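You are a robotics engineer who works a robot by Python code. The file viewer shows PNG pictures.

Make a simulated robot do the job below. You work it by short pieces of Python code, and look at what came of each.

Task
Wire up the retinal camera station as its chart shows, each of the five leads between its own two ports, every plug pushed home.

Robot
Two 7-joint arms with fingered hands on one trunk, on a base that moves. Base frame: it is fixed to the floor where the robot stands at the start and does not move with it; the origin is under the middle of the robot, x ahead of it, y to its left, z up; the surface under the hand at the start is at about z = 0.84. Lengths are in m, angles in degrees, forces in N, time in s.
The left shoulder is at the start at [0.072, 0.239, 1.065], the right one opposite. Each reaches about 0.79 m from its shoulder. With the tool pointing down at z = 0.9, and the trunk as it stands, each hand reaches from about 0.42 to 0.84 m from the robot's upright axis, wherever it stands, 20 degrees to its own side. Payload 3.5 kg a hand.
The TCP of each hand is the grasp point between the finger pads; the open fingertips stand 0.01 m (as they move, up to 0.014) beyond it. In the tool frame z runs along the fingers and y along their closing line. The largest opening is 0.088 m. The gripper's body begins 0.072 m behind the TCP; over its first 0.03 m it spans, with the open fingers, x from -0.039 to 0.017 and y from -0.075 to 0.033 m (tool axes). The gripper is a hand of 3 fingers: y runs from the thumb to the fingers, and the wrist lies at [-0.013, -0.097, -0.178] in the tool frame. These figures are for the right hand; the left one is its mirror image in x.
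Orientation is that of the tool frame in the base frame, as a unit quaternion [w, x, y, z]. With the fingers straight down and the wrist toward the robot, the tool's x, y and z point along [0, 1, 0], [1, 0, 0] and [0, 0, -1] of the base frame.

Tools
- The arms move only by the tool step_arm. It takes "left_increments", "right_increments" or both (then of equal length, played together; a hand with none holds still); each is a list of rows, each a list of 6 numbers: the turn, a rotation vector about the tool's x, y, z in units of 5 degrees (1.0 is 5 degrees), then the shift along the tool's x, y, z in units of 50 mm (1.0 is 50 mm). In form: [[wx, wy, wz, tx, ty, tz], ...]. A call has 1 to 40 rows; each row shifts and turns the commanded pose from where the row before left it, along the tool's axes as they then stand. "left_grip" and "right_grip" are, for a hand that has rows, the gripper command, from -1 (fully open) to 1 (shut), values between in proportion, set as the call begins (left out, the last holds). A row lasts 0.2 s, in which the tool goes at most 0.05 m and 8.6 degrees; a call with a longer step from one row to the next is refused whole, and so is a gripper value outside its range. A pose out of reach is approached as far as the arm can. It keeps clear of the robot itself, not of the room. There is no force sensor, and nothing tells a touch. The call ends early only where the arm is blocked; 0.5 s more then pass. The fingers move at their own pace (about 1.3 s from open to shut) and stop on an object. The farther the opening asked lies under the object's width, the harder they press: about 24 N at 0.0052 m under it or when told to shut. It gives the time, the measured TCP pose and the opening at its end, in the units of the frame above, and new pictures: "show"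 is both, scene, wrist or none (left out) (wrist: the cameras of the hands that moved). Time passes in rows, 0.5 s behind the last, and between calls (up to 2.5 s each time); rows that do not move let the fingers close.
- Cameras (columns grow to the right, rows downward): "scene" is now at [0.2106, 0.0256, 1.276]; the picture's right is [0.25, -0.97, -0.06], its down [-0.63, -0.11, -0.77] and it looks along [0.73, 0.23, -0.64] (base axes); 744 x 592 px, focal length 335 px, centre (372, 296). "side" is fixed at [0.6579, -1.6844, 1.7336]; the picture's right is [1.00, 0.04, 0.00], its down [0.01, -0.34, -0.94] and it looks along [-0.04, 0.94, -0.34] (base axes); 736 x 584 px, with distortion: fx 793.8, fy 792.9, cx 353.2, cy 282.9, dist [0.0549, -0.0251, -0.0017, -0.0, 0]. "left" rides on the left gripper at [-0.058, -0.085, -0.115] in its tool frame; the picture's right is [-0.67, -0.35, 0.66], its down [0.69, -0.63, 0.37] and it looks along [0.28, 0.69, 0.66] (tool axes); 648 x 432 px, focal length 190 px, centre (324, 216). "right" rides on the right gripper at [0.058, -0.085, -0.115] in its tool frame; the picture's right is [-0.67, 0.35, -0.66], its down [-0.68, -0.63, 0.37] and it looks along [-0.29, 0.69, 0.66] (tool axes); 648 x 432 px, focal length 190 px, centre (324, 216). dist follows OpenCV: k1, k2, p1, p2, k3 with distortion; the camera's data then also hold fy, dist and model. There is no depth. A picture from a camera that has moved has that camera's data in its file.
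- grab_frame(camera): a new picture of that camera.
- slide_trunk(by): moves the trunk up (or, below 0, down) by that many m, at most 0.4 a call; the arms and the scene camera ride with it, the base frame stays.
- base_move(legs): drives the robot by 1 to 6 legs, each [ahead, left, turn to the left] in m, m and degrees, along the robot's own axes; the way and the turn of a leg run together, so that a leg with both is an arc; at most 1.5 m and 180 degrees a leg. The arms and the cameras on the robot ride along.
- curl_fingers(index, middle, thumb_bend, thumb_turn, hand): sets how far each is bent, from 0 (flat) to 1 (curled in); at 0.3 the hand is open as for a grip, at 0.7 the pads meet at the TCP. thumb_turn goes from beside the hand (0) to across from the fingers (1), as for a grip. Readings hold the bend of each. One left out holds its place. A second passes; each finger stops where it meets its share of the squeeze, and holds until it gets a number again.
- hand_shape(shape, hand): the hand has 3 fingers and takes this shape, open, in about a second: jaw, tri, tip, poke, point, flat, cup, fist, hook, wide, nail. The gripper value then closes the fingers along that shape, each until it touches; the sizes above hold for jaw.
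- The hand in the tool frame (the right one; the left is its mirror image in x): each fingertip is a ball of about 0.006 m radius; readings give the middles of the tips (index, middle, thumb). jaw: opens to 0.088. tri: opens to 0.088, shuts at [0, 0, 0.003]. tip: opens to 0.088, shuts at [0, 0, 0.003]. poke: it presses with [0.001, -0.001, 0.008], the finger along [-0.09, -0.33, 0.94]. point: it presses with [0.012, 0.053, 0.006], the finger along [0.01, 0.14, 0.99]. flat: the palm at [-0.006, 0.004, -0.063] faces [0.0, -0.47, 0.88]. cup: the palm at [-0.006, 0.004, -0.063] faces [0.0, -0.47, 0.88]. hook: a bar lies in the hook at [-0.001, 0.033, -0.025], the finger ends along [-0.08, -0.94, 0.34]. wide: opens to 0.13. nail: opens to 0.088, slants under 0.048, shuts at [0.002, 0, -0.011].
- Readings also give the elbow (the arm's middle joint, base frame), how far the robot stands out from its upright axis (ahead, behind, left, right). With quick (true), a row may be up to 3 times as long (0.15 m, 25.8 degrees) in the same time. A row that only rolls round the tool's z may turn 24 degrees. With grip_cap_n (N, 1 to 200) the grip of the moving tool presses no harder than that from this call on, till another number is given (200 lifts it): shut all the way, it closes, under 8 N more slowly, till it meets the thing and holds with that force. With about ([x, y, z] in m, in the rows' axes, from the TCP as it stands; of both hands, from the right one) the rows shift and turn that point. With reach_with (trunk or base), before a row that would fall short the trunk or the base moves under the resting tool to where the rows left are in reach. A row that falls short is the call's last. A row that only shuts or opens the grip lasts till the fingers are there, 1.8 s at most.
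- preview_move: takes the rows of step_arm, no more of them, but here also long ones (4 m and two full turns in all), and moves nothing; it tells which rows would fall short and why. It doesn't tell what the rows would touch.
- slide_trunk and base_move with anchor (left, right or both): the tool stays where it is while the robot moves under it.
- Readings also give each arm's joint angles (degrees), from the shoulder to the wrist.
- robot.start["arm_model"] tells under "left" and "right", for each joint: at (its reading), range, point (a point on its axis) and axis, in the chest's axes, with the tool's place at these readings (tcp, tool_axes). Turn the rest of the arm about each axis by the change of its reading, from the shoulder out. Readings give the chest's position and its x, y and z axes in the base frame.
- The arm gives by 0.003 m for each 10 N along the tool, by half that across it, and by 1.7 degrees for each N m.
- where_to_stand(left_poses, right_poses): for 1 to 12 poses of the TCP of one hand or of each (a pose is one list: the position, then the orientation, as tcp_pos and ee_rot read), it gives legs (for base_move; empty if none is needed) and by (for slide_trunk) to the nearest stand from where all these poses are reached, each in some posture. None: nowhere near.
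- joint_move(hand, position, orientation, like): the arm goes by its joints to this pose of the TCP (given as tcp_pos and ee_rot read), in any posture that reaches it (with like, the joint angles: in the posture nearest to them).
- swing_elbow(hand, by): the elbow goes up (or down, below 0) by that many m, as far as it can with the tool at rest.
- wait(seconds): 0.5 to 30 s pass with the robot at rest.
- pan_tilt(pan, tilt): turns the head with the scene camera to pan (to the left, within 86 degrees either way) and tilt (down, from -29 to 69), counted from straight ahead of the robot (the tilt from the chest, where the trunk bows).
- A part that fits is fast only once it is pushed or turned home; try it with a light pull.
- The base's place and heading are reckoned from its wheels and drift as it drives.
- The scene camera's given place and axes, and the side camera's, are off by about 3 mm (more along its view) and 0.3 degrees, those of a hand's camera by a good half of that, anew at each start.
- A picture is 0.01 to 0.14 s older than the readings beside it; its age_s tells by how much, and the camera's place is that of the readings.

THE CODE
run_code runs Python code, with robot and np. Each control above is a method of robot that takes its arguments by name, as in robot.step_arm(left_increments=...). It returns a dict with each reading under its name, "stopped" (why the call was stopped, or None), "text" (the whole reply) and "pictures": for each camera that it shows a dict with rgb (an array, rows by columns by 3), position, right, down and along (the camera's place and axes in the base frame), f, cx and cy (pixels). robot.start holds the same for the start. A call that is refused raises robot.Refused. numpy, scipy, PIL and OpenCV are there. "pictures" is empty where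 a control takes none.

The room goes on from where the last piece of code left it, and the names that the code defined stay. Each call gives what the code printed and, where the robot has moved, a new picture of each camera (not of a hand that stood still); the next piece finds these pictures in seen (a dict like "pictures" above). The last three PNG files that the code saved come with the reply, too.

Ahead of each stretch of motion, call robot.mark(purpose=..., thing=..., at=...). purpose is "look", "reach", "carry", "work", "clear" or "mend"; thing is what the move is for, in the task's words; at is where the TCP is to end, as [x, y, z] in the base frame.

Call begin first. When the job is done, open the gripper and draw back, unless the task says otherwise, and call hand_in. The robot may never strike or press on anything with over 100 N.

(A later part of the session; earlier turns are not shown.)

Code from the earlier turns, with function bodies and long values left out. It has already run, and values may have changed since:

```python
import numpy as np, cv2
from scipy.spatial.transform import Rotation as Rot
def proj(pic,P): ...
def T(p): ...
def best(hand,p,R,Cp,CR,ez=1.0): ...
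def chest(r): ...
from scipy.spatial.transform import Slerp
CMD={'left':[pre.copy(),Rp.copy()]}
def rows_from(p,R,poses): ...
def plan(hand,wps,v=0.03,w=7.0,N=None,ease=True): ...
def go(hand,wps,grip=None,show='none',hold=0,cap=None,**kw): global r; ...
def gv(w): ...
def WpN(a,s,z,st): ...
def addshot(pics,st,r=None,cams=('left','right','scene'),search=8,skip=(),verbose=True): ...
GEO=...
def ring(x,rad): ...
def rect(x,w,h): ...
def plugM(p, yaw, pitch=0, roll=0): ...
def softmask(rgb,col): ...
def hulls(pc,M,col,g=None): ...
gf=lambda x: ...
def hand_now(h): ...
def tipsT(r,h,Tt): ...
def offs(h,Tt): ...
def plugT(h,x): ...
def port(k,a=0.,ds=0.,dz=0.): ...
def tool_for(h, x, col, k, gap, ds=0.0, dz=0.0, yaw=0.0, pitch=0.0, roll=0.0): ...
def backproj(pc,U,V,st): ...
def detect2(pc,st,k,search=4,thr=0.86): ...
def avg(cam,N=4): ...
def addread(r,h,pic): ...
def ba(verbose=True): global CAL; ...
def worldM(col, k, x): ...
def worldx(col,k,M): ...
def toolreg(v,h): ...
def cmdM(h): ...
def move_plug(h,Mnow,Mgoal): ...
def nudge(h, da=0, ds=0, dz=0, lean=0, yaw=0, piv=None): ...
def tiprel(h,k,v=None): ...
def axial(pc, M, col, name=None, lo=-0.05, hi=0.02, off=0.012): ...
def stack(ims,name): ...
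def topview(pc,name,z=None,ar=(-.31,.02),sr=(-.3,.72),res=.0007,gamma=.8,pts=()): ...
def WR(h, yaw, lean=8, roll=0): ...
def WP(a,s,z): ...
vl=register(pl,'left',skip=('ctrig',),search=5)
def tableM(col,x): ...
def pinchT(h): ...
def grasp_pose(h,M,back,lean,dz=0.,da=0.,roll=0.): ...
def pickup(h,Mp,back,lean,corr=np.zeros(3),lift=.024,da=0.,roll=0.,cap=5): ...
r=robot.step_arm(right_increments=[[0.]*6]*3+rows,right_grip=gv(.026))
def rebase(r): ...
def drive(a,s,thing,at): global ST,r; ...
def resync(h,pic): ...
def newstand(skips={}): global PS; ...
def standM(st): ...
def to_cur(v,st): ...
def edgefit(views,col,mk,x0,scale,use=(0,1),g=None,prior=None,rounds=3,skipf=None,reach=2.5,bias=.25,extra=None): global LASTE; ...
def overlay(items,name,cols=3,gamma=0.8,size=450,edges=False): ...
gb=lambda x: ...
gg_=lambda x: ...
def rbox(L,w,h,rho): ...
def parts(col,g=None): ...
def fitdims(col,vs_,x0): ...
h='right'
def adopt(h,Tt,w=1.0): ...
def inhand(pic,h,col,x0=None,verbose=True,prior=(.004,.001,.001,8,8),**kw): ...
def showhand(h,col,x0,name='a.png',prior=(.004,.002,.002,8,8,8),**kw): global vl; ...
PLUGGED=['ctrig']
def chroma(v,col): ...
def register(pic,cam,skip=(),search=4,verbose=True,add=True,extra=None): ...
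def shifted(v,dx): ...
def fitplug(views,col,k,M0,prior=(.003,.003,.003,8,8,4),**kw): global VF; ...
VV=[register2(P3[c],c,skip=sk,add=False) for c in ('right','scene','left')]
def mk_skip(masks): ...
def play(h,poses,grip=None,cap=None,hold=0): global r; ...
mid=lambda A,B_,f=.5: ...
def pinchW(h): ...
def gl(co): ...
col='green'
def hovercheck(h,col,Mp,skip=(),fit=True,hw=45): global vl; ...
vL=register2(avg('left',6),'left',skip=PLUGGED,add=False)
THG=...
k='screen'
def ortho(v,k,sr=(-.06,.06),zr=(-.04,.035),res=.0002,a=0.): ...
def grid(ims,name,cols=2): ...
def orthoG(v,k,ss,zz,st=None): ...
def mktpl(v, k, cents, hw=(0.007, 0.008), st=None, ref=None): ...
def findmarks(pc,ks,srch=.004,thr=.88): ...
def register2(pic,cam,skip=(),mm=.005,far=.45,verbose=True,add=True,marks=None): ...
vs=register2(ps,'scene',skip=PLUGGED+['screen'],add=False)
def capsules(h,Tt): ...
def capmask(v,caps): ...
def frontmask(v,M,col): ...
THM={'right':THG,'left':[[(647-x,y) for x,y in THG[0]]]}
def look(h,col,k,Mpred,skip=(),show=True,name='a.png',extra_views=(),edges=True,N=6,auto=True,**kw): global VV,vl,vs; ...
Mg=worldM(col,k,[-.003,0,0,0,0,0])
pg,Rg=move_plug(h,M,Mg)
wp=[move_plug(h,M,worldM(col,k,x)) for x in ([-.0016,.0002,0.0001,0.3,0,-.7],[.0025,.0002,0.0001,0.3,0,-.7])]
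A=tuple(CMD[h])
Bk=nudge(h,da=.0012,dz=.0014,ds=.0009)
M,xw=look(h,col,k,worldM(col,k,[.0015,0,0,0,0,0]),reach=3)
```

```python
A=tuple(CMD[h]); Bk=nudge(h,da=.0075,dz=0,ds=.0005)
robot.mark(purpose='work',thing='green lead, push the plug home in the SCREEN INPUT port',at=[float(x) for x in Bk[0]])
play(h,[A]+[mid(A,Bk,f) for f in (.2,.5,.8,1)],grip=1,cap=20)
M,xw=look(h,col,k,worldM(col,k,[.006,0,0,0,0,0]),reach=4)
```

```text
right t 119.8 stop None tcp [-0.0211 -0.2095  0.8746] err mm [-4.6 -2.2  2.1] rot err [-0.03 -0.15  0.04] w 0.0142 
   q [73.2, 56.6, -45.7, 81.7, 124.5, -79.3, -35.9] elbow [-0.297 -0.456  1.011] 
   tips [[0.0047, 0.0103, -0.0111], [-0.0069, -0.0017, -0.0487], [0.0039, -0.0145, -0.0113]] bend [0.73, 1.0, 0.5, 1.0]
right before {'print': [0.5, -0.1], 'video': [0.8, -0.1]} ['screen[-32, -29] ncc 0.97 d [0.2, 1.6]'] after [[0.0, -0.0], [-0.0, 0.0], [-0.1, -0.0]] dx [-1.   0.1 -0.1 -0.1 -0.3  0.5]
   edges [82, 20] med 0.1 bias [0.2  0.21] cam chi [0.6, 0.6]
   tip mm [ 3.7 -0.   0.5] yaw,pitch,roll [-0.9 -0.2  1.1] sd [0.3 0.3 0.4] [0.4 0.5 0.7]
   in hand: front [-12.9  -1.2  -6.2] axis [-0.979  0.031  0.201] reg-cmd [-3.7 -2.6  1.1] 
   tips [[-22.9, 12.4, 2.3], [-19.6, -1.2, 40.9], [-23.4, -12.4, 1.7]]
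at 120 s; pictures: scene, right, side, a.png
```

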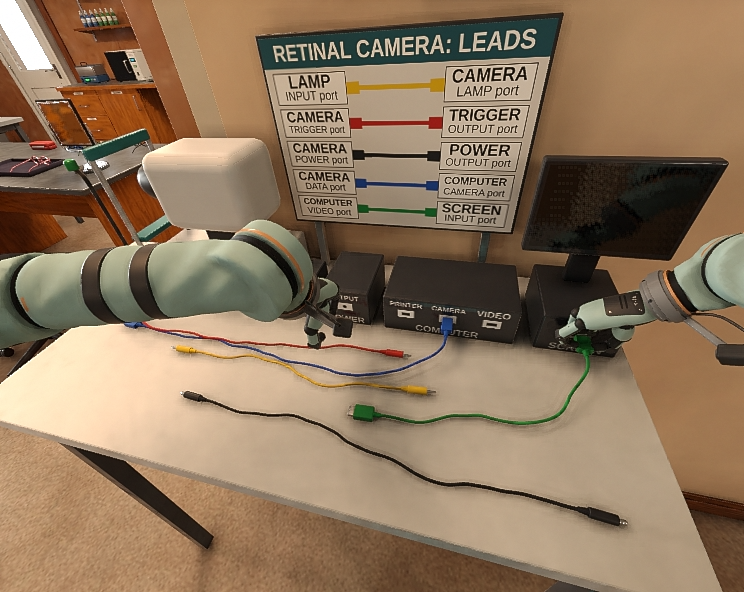

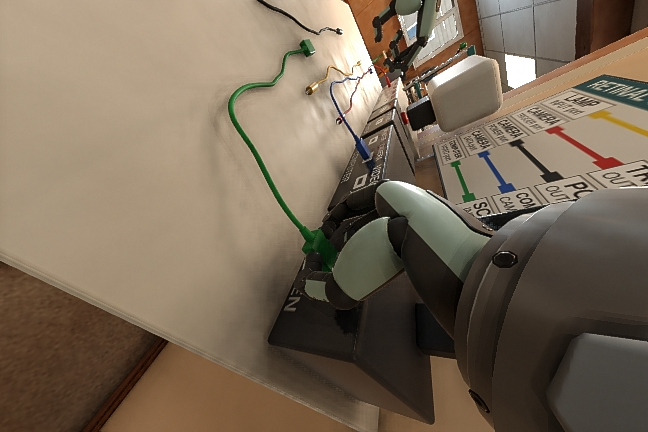

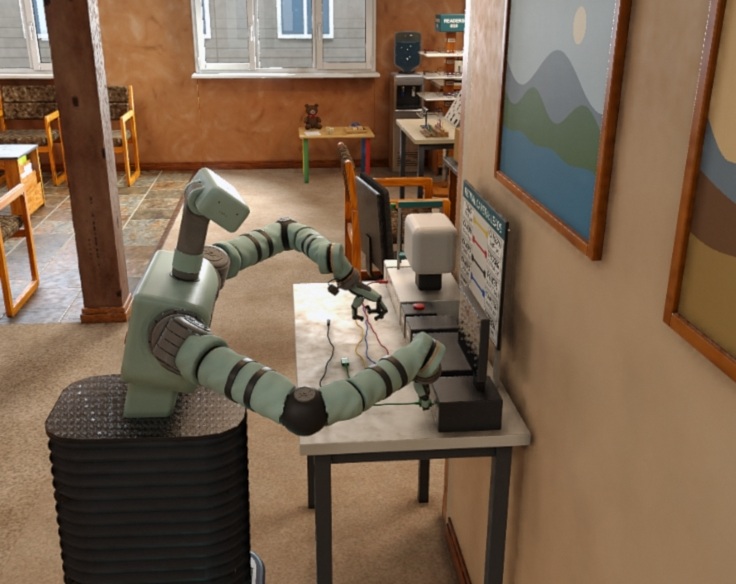

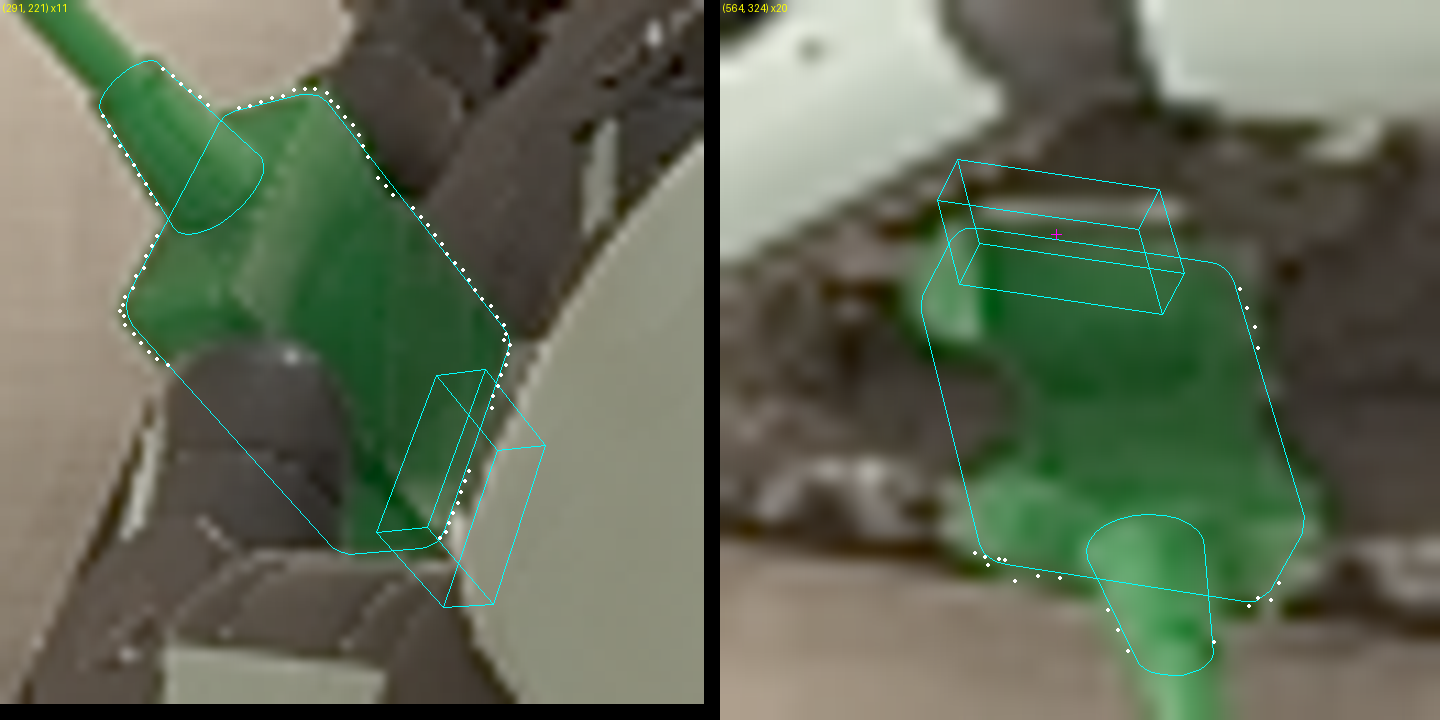

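```python
A=tuple(CMD[h]); Bk=nudge(h,da=.0055,dz=-.0005,lean=3,piv=pinchW(h))
go(h,[Bk],N=4)
M,xw=look(h,col,k,worldM(col,k,[.007,0,0,0,0,0]),reach=4.5)
```

```text
right t 120.8 stop None tcp [-0.0151 -0.2108  0.8738] err mm [-4.6 -3.5  1.5] rot err [ 0.11 -0.04 -0.07] w 0.0143 
   q [72.6, 56.4, -45.0, 82.2, 121.9, -77.4, -37.6] elbow [-0.295 -0.457  1.008] 
   tips [[0.0047, 0.0103, -0.0111], [-0.0069, -0.0017, -0.0487], [0.0052, -0.0149, -0.0124]] bend [0.73, 1.0, 0.5, 1.0]
right before {'print': [-0.3, -0.5], 'video': [0.2, -0.5]} ['screen[-32, -29] ncc 0.97 d [0.6, 1.2]'] after [[0.1, 0.1], [0.0, -0.0], [-0.4, -0.1]] dx [-0.8  0.3 -0.4 -1.1  1.4  3.1]
   edges [83, 16] med 0.13 bias [0.19 0.22] cam chi [1.0, 0.8]
   tip mm [8.4 0.  0.7] yaw,pitch,roll [-1.1  0.4 -0.6] sd [0.3 0.3 0.4] [0.4 0.6 0.8]
   in hand: front [-11.8  -1.6  -6. ] axis [-0.972  0.023  0.234] reg-cmd [-3.5 -2.3  1.3] 
   tips [[-17.2, 12.8, 2.1], [-15.6, -0.7, 40.9], [-19.1, -12.4, 2.3]]
at 121 s; pictures: scene, right, side, a.png
```

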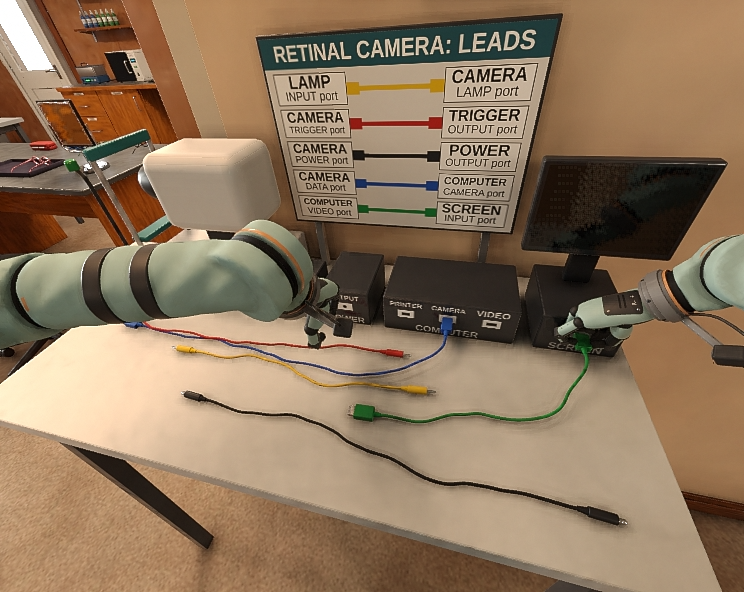

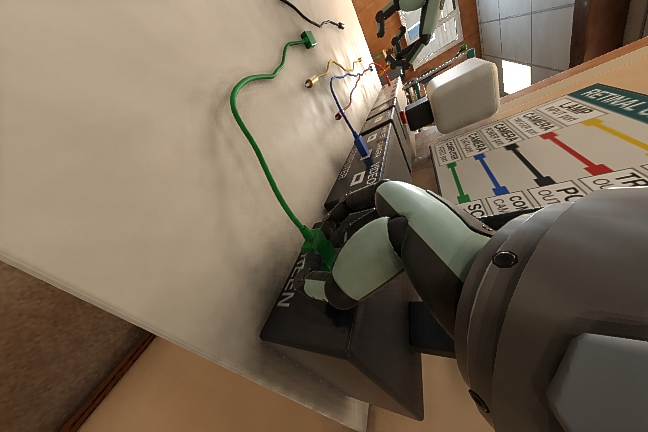

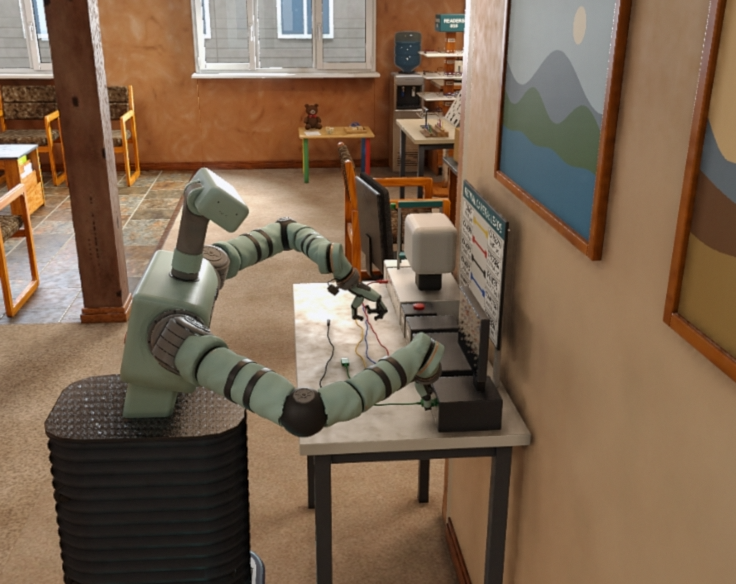

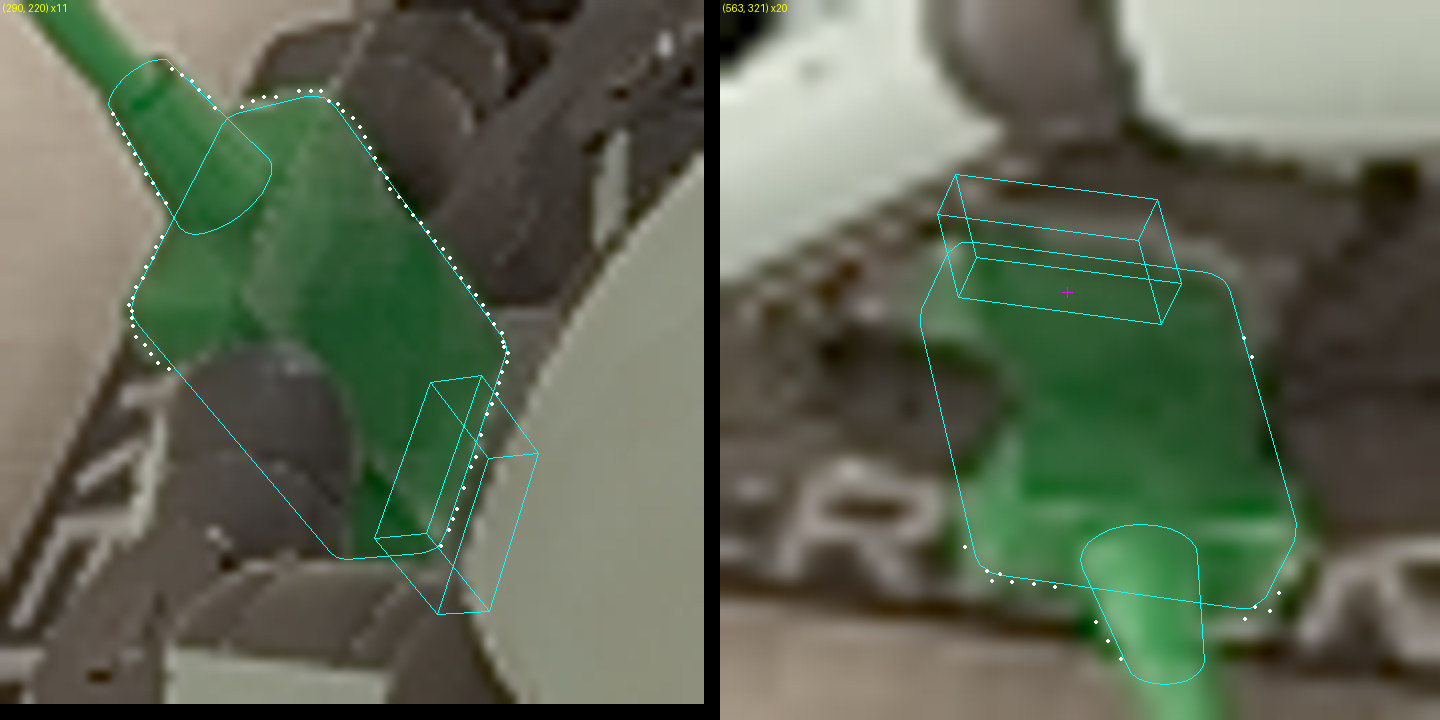

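```python
go(h,[nudge(h,da=.0022)],N=2)
M,xw=look(h,col,k,worldM(col,k,[.009,0,0,0,0,0]),reach=3)
```

```text
right t 121.3 stop None tcp [-0.0142 -0.2094  0.875 ] err mm [-5.9 -2.1  2.7] rot err [ 0.1  -0.15 -0.18] w 0.0143 
   q [72.7, 56.1, -45.0, 81.5, 122.0, -77.6, -38.1] elbow [-0.297 -0.456  1.006] 
   tips [[0.0047, 0.0103, -0.0111], [-0.0079, -0.0017, -0.0492], [0.0052, -0.0149, -0.0124]] bend [0.73, 1.0, 0.5, 1.0]
right before {'print': [-0.2, -0.7], 'video': [0.1, -0.5]} ['screen[-32, -29] ncc 0.98 d [0.5, 1.0]'] after [[0.1, 0.1], [0.1, -0.1], [-0.4, -0.1]] dx [-0.6  0.2 -0.1 -1.8  1.1  2.9]
   edges [87, 17] med 0.1 bias [0.31 0.39] cam chi [0.8, 0.6]
   tip mm [8.6 0.1 0.3] yaw,pitch,roll [-0.3 -0.3  0.7] sd [0.3 0.3 0.4] [0.4 0.5 0.8]
   in hand: front [-11.   -1.6  -6.1] axis [-0.967  0.035  0.251] reg-cmd [-4.8 -2.4  1. ] 
   tips [[-16.4, 12.6, 1.7], [-14.0, -0.8, 41.3], [-18.2, -12.5, 2.0]]
at 121 s; pictures: scene, side, a.png
```

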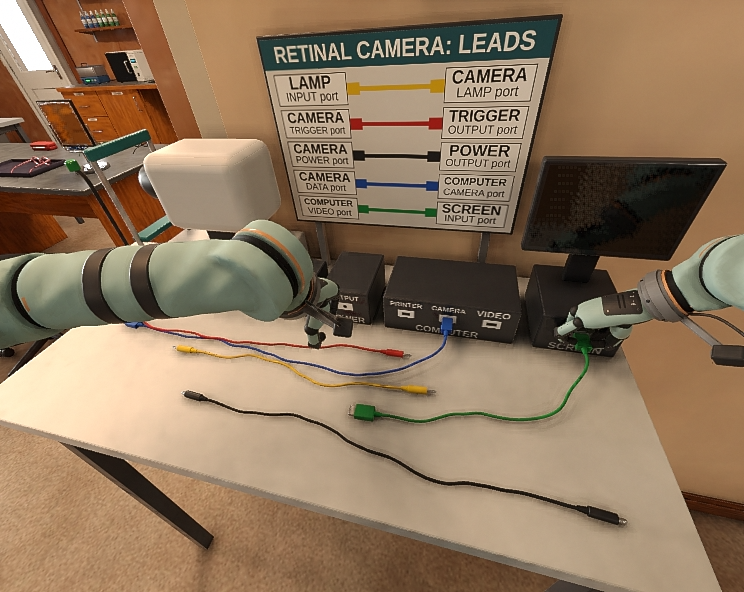

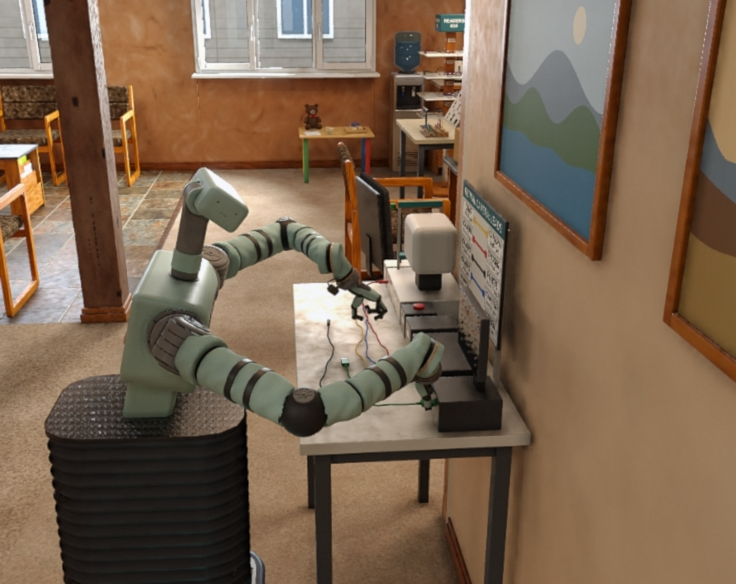

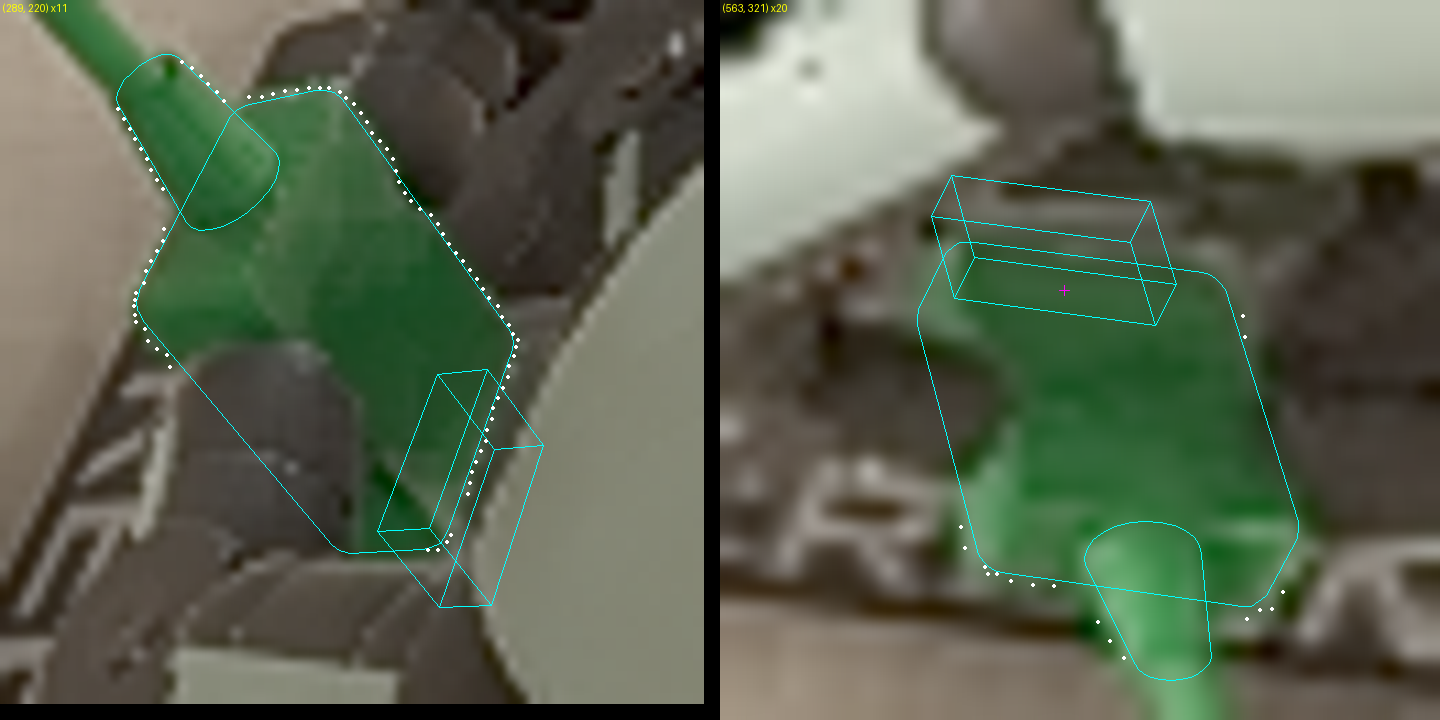

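```python
def lightpull(h,thing,unload,more,cap=4):
    A=tuple(CMD[h]); U1=nudge(h,da=-unload); U2=nudge(h,da=-unload-more)
    robot.mark(purpose='work',thing=thing,at=[float(x) for x in U2[0]])
    play(h,[mid(A,U1,.6),U1])
    play(h,[U1,mid(U1,U2,.25),mid(U1,U2,.65),U2],grip=1,cap=cap)
def letgo(h,thing,width,end,via=None,w=7.8):
    A=tuple(CMD[h]); W1=nudge(h,da=-.003,dz=.014)
    robot.mark(purpose='clear',thing=thing,at=[float(x) for x in end[0]])
    W2=nudge(h,da=-.025,dz=.04)
    poses=plan(h,[W1,W2]+(via or [])+[end],w=w,v=.03)[1]
    play(h,[A,A,A]+poses,grip=gv(width),cap=5)
lightpull(h,'green lead, light pull on the plug in the SCREEN INPUT port',.0055,.006)
M,xw=look(h,col,k,worldM(col,k,[.0086,0,0,0,0,0]),reach=3)
```

```text
right t 121.9 stop None tcp [-0.0156 -0.2104  0.8745] err mm [-1.7 -3.1  2.2] rot err [ 0.11 -0.04 -0.07] w 0.0143 
   q [72.3, 56.8, -44.8, 82.8, 121.8, -77.1, -37.5] elbow [-0.297 -0.459  1.009] 
   tips [[0.0054, 0.012, -0.0113], [-0.0079, -0.0017, -0.0492], [0.0043, -0.0151, -0.0124]] bend [0.73, 1.0, 0.5, 1.0]
right t 123.0 stop None tcp [-0.0198 -0.2106  0.873 ] err mm [ 0.  -3.2  0.7] rot err [ 0.21  0.2  -0.07] w 0.0144 
   q [71.7, 57.7, -44.7, 84.8, 121.5, -76.7, -36.6] elbow [-0.298 -0.462  1.011] 
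   tips [[0.0034, 0.0135, -0.0097], [-0.0079, -0.0017, -0.0492], [0.0014, -0.0155, -0.0108]] bend [0.72, 1.0, 0.5, 1.0]
right before {'print': [0.3, -0.1], 'video': [0.8, -0.3]} ['screen[-32, -29] ncc 0.97 d [0.5, 1.8]'] after [[0.1, -0.0], [-0.0, 0.0], [-0.2, -0.0]] dx [-1.2  0.3 -0.5 -0.2  0.6  1.7]
   edges [59, 16] med 0.08 bias [0.09 0.23] cam chi [0.3, 0.3]
   tip mm [8.2 1.1 0.4] yaw,pitch,roll [1.1 3.  1.2] sd [0.3 0.4 0.5] [0.5 0.7 1.1]
   in hand: front [-16.2   0.3  -5.4] axis [-0.979  0.064  0.192] reg-cmd [ 1.1 -3.2  0.1] 
   tips [[-20.2, 15.0, -0.2], [-19.5, -1.5, 40.4], [-19.8, -14.0, 0.4]]
at 123 s; pictures: scene, right, side, a.png
```

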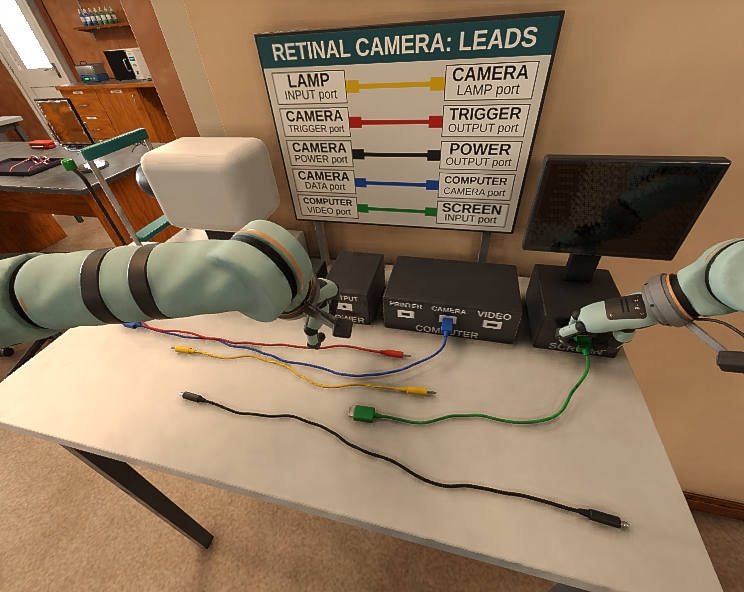

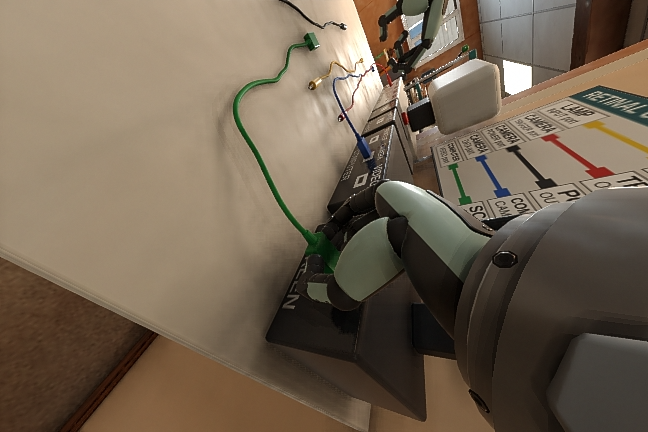

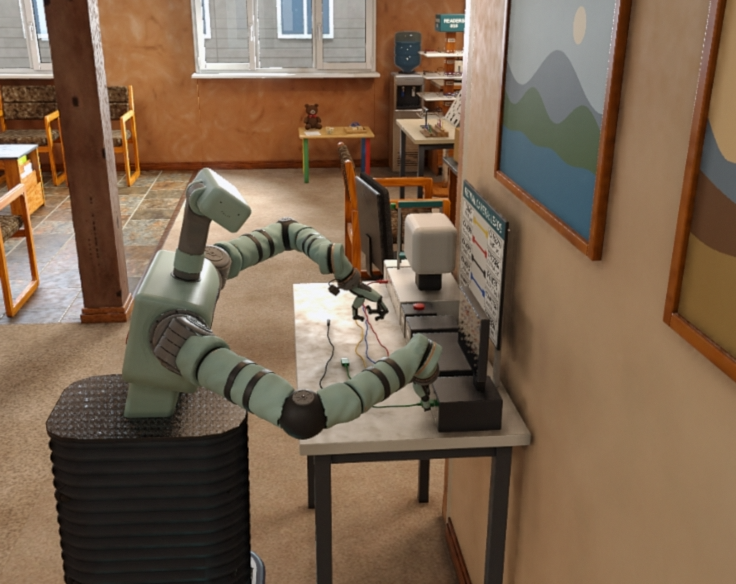

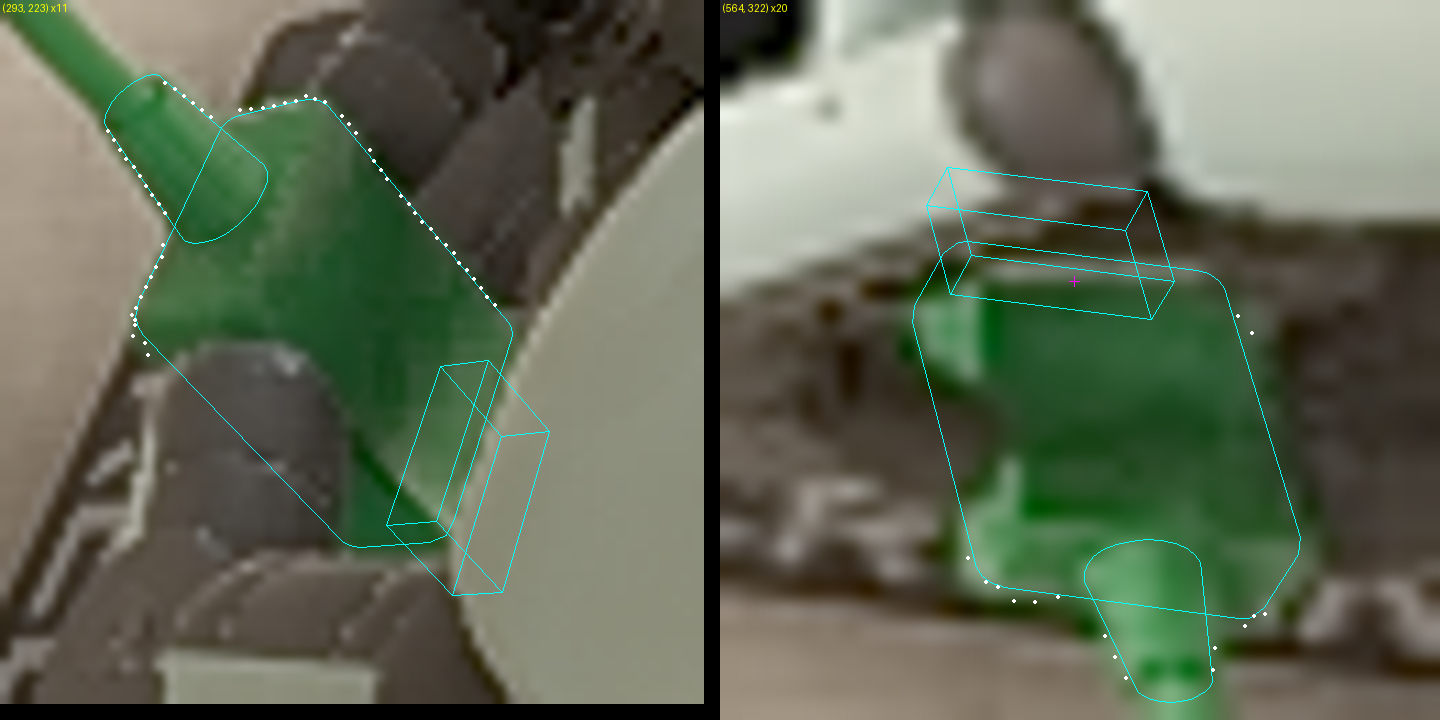

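```python
Rpk=WR('right',-90,10)
letgo(h,'green lead',.029,(WP(-.115,-.262,.93),Rpk))
PLUGGED.append('screen')
VS={c:register2(avg(c,6),c,skip=PLUGGED) for c in ('left','right','scene')}
Mb,_=fitplug([VS['right'],VS['scene']],'green','screen',worldM('green','screen',[.0086,0,0,0,0,0]),prior=(.003,.001,.001,2,2,2),rounds=4)
overlay([(v,Mb,'green',28) for v in VF],'b.png',size=540,gamma=.55)
topview(VS['scene'],'a.png',sr=(-.35,.45),ar=(-.31,.03),res=.0006)
```

```text
right t 127.8 stop None tcp [-0.1187 -0.2654  0.9312] err mm [-0.4 -3.3  1.2] rot err [0.01 0.08 0.09] w 0.0294 
   q [86.2, 76.9, -60.7, 127.7, 92.3, -104.8, 101.4] elbow [-0.341 -0.51   1.103] 
   tips [[0.0012, 0.0208, -0.0116], [-0.008, -0.0031, -0.0396], [0.0012, -0.0212, -0.0102]] bend [0.67, 0.93, 0.49, 1.0]
left before {'cpow': [0.0, 0.4], 'cdata': [-0.4, 0.9], 'pow': [0.4, 0.4], 'print': [0.5, 0.7]} [] after [[-0.2, 0.2], [0.4, -0.3], [-0.1, 0.2], [-0.0, -0.1]] dx [-0.4 -0.6  0.5  0.7  0.2 -1. ]
right before {'video': [-0.2, 0.8]} ['screen[-21, 23] ncc 0.99 d [0.3, -0.8]', 'screen[19, 21] ncc 0.99 d [0.4, -0.9]', 'screen[-32, -29] ncc 0.97 d [0.1, -0.7]', 'screen[31, -29] ncc 0.96 d [0.2, -0.7]'] after [[-0.0, -0.1], [0.0, 0.1], [0.1, 0.1], [-0.0, -0.1], [0.0, 0.0]] dx [ 0.7  0.2 -0.9  0.5  0.1  0.4]
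scene before {'pow': [-0.1, 0.1], 'print': [-0.2, 0.1], 'video': [-0.3, 0.1]} ['screen[-21, 23] ncc 0.94 d [0.9, -0.5]', 'screen[19, 21] ncc 0.97 d [0.9, -0.4]', 'screen[-32, -29] ncc 0.94 d [0.6, -0.2]', 'screen[31, -29] ncc 0.91 d [0.8, -0.1]'] after [[-0.0, 0.0], [-0.0, -0.0], [-0.1, -0.0], [0.2, -0.0], [0.2, -0.0], [-0.2, 0.0], [0.0, 0.1]] dx [-0.  -0.1 -0.9  0.1  0.5 -0.1]
   edges [62, 59] med 0.12 bias [0.31 0.29] cam chi [0.3, 0.3]
   tip mm [ 7.8 -0.1 -0.1] yaw,pitch,roll [-0.9  0.8 -0.5] sd [0.6 0.3 0.6] [0.4 0.8 0.9]
at 128 s; pictures: scene, right, side, b.png, a.png
```

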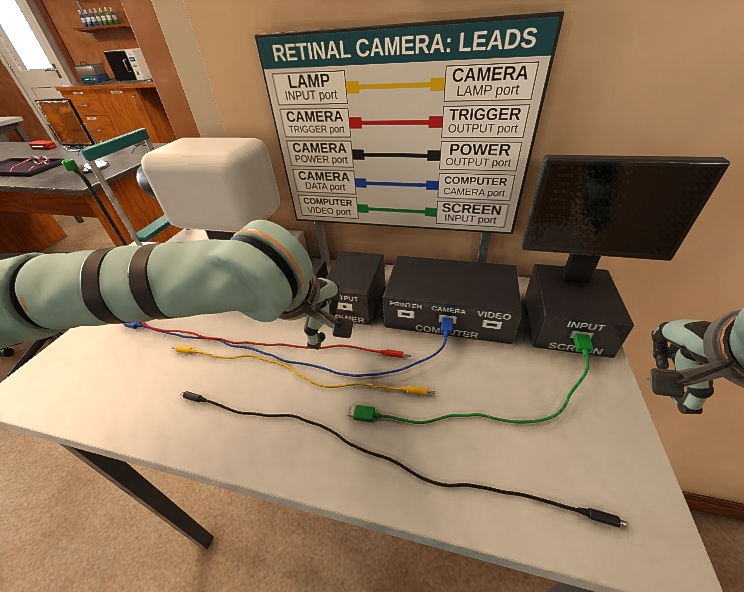

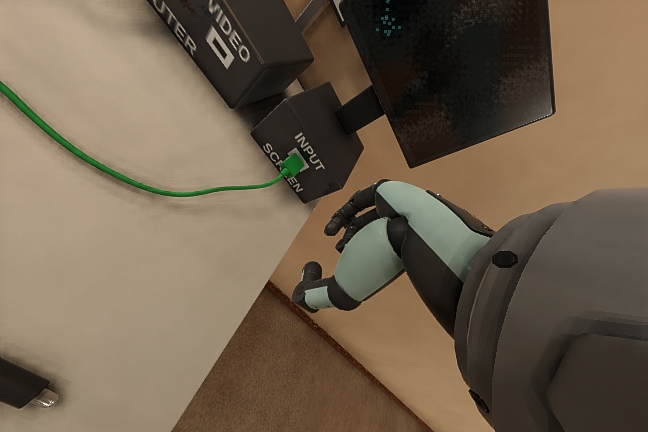

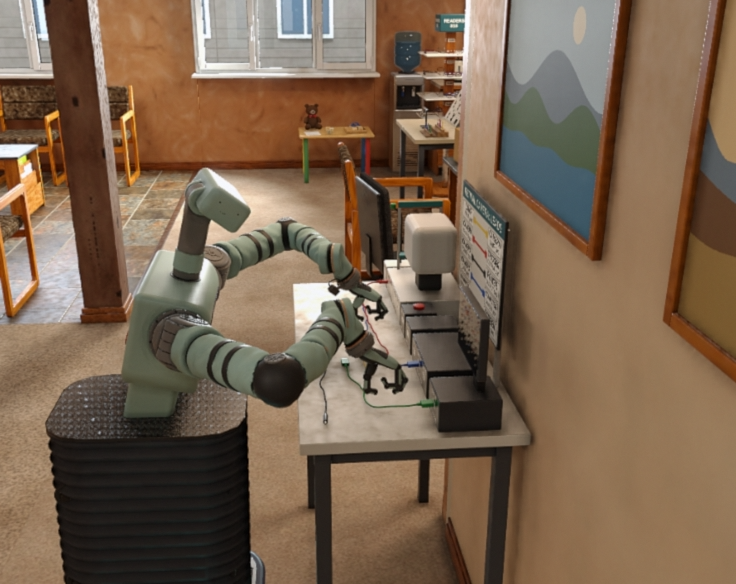

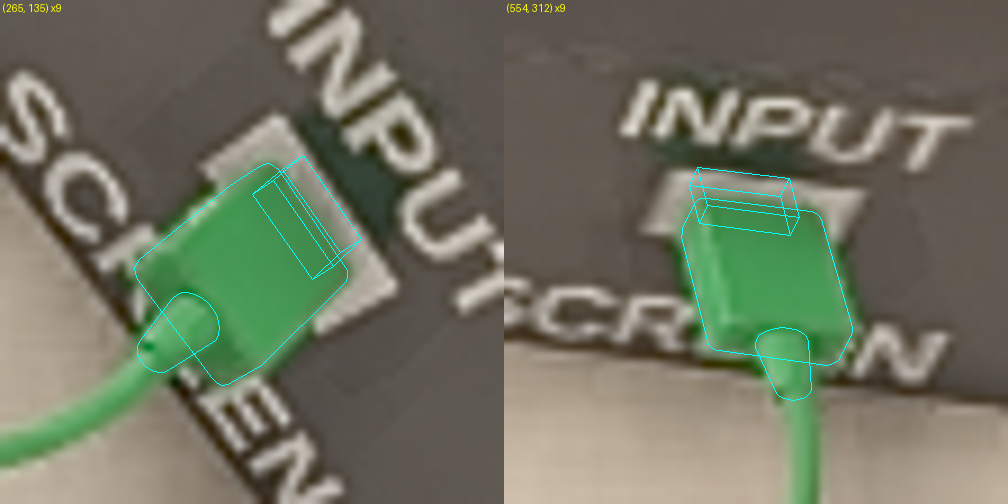

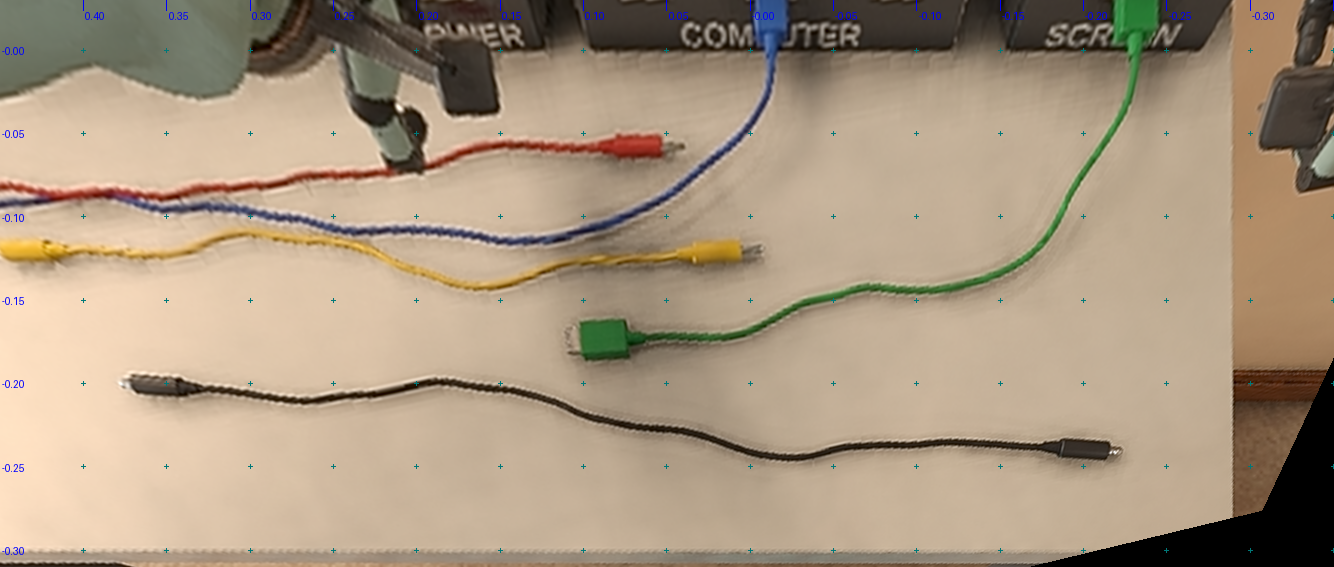

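```python
xgl=edgefit([VS['scene']],'green',lambda x,i:tableM('green',x),[-.174,.100,90],[.001,.001,1],rounds=5,reach=3)
grid([ortho(v,'ccam',sr=(-.115,.115),res=.0003) for v in (VS['left'],VS['right'],VS['scene'],vL)],'a.png')
overlay([(VS['scene'],tableM('green',xgl),'green',25)],'b.png')
h='left'; resync(h,avg(h,1)); col='green'; k='video'; BACK=.0215; LEAN=13
Mp=tableM(col,xgl); p,R=grasp_pose(h,Mp,BACK,LEAN)
xh0=[BACK,-.001,-.010,0,-LEAN,0]
pg,Rg=tool_for(h,xh0,col,k,.02); ph,Rh=tool_for(h,xh0,col,k,-.015)
Rm=Slerp([0,1],Rot.from_matrix([R,Rg]))([.28,.72]).as_matrix()
poses=[(p+[0,0,.02],R),(p,R),(p+[0,0,.024],R),(WP(-.155,0,.872),Rm[0]),(WP(-.115,-.068,.873),Rm[1]),(pg,Rg),(ph,Rh)]
print(robot.preview_move(left_increments=rows_from(CMD[h][0],CMD[h][1],poses))['text'])
Cp,CR=chest(r)
for p_,R_ in poses: print(best(h,p_,R_,Cp,CR))
```

```text
edges [75] med 0.13 x [-0.1753, 0.1009, 92.6154] sd [0.0002, 0.0001, 0.4341] bias [-0.02]
every row is in reach
left fingertips at the last pose, as now bent (base frame): [[0.736, -0.008, 0.882], [0.736, 0.015, 0.913], [0.732, 0.031, 0.883]]
(array([  77,   48,  -62,  131,  101, -147,  145]), array([-0.269,  0.337,  0.999]), 12)
(array([  78,   48,  -67,  131,   94, -140,  142]), array([-0.269,  0.338,  1.   ]), 13)
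(array([  77,   48,  -62,  131,  102, -148,  145]), array([-0.268,  0.336,  1.   ]), 12)
(array([  81,   40,  -61,  124,   83, -123,  106]), array([-0.25 ,  0.296,  1.001]), 19)
(array([ 82,  38, -58, 108,  79, -83,  41]), array([-0.246,  0.284,  1.   ]), 35)
(array([ 84,  31, -53,  81, 101, -75, -13]), array([-0.238,  0.248,  1.   ]), 53)
(array([ 85,  26, -50,  69, 103, -77, -21]), array([-0.234,  0.223,  1.   ]), 49)
at 128 s; pictures: scene, side, a.png, b.png
```

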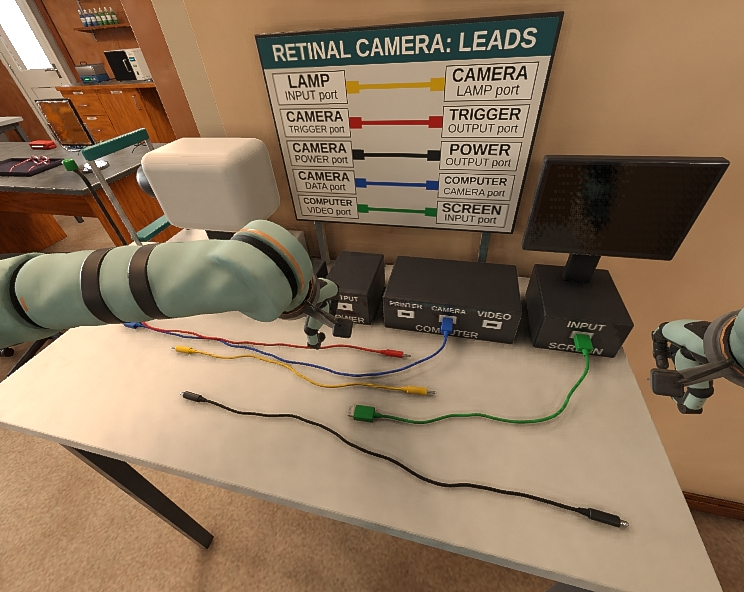

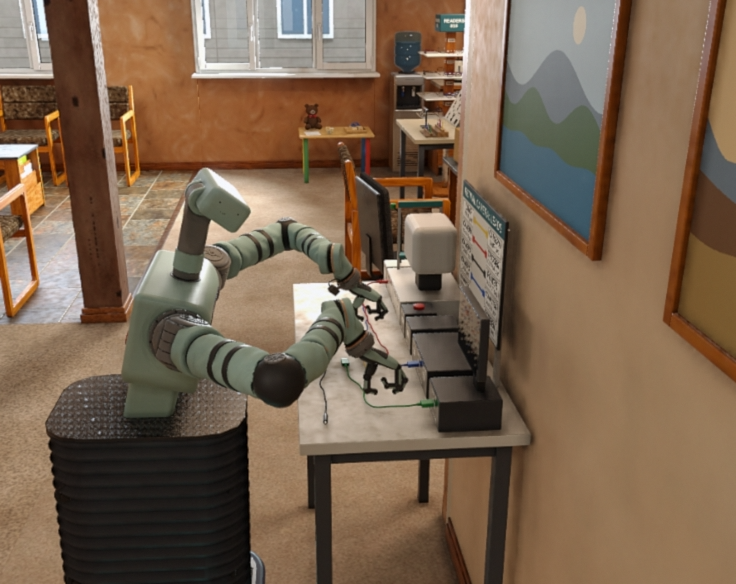

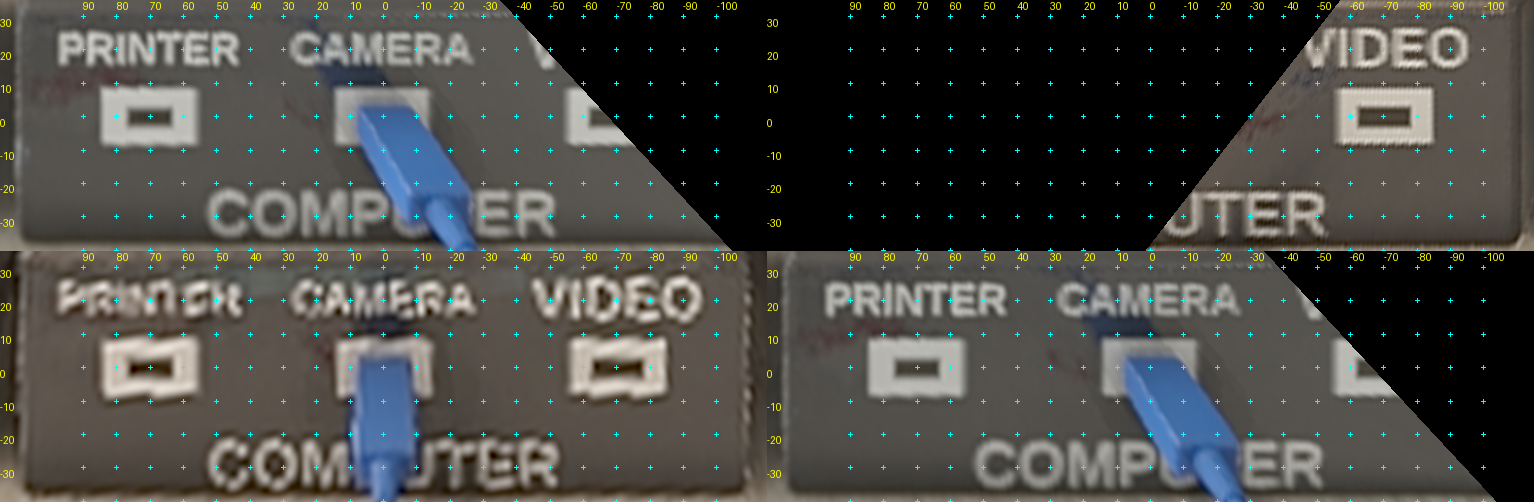

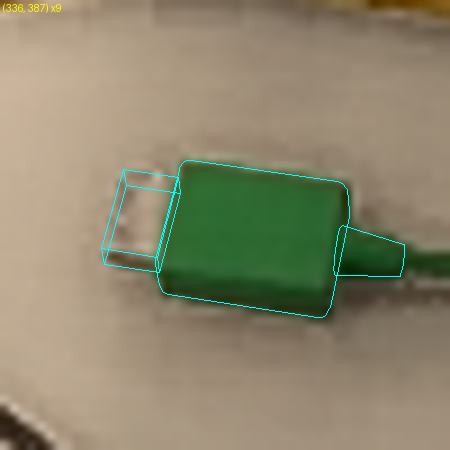

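```python
mktpl(VS['right'],'video',[(-18,21,8,7.5),(6,21,8,7.5),(24,-29,7,7.5),(36,-29,7,7.5),(48,-29,7,7.5)])
mktpl(VS['left'],'ccam',[(-19,20,8,6.5),(21,20,8,6.5),(44,-29,9,7.5),(22,-29,9,7.5),(90,20,9,6.5),(52,20,9,6.5)],ref='print')
robot.mark(purpose='reach',thing='green lead, plug for the computer VIDEO port',at=[float(x) for x in p])
p0,R0=CMD[h]; w1=p0+.85*(p-p0); w1[2]=.888
go(h,[(w1,R),(p+[0,0,.018],R)],v=.03,grip=gv(.0293),cap=5)
Tt=hovercheck(h,col,Mp)
```

```text
video hole off -0.1 -0.0
ccam hole off 0.03 -0.12
left t 129.4 stop None tcp [-0.1784  0.0836  0.853 ] err mm [ 0.4  0.1 -1.2] rot err [-0.01 -0.12  0.06] w 0.0291 
   q [95.3, 53.0, -81.8, 132.2, 94.1, -124.4, 141.7] elbow [-0.256  0.334  1.083] 
   tips [[-0.0023, 0.021, -0.0103], [0.0079, -0.0039, -0.0412], [-0.0006, -0.0214, -0.011]] bend [0.66, 0.93, 0.49, 1.0]
left before {'print': [-0.0, -0.1]} ['video[24, -29] ncc 0.98 d [0.1, -0.2]', 'video[36, -29] ncc 0.97 d [0.1, -0.2]', 'video[48, -29] ncc 0.97 d [0.2, -0.2]', 'ccam[-19, 20] ncc 0.97 d [-0.6, -0.2]', 'ccam[21, 20] ncc 0.95 d [-0.4, -0.2]', 'ccam[44, -29] ncc 0.98 d [-0.3, -0.4]', 'ccam[22, -29] ncc 0.97 d [-0.4, -0.4]', 'ccam[90, 20] ncc 0.95 d [-0.3, -0.0]', 'ccam[52, 20] ncc 0.98 d [-0.3, -0.1]'] after [[0.2, -0.1], [0.1, -0.2], [0.1, -0.1], [0.2, -0.2], [-0.2, 0.5], [-0.0, 0.1], [-0.3, 0.0], [-0.3, 0.1], [0.0, 0.0], [-0.0, 0.0]] dx [-0.3  0.3 -0.1  0.7  1.1 -1.3]
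tips in plug frame mm [[-21.3, -21.8, 18.1], [-19.7, 20.6, 19.2]] reg-cmd [ 0.3  0.4 -0.3]
at 129 s; pictures: scene, left, side, a.png
```

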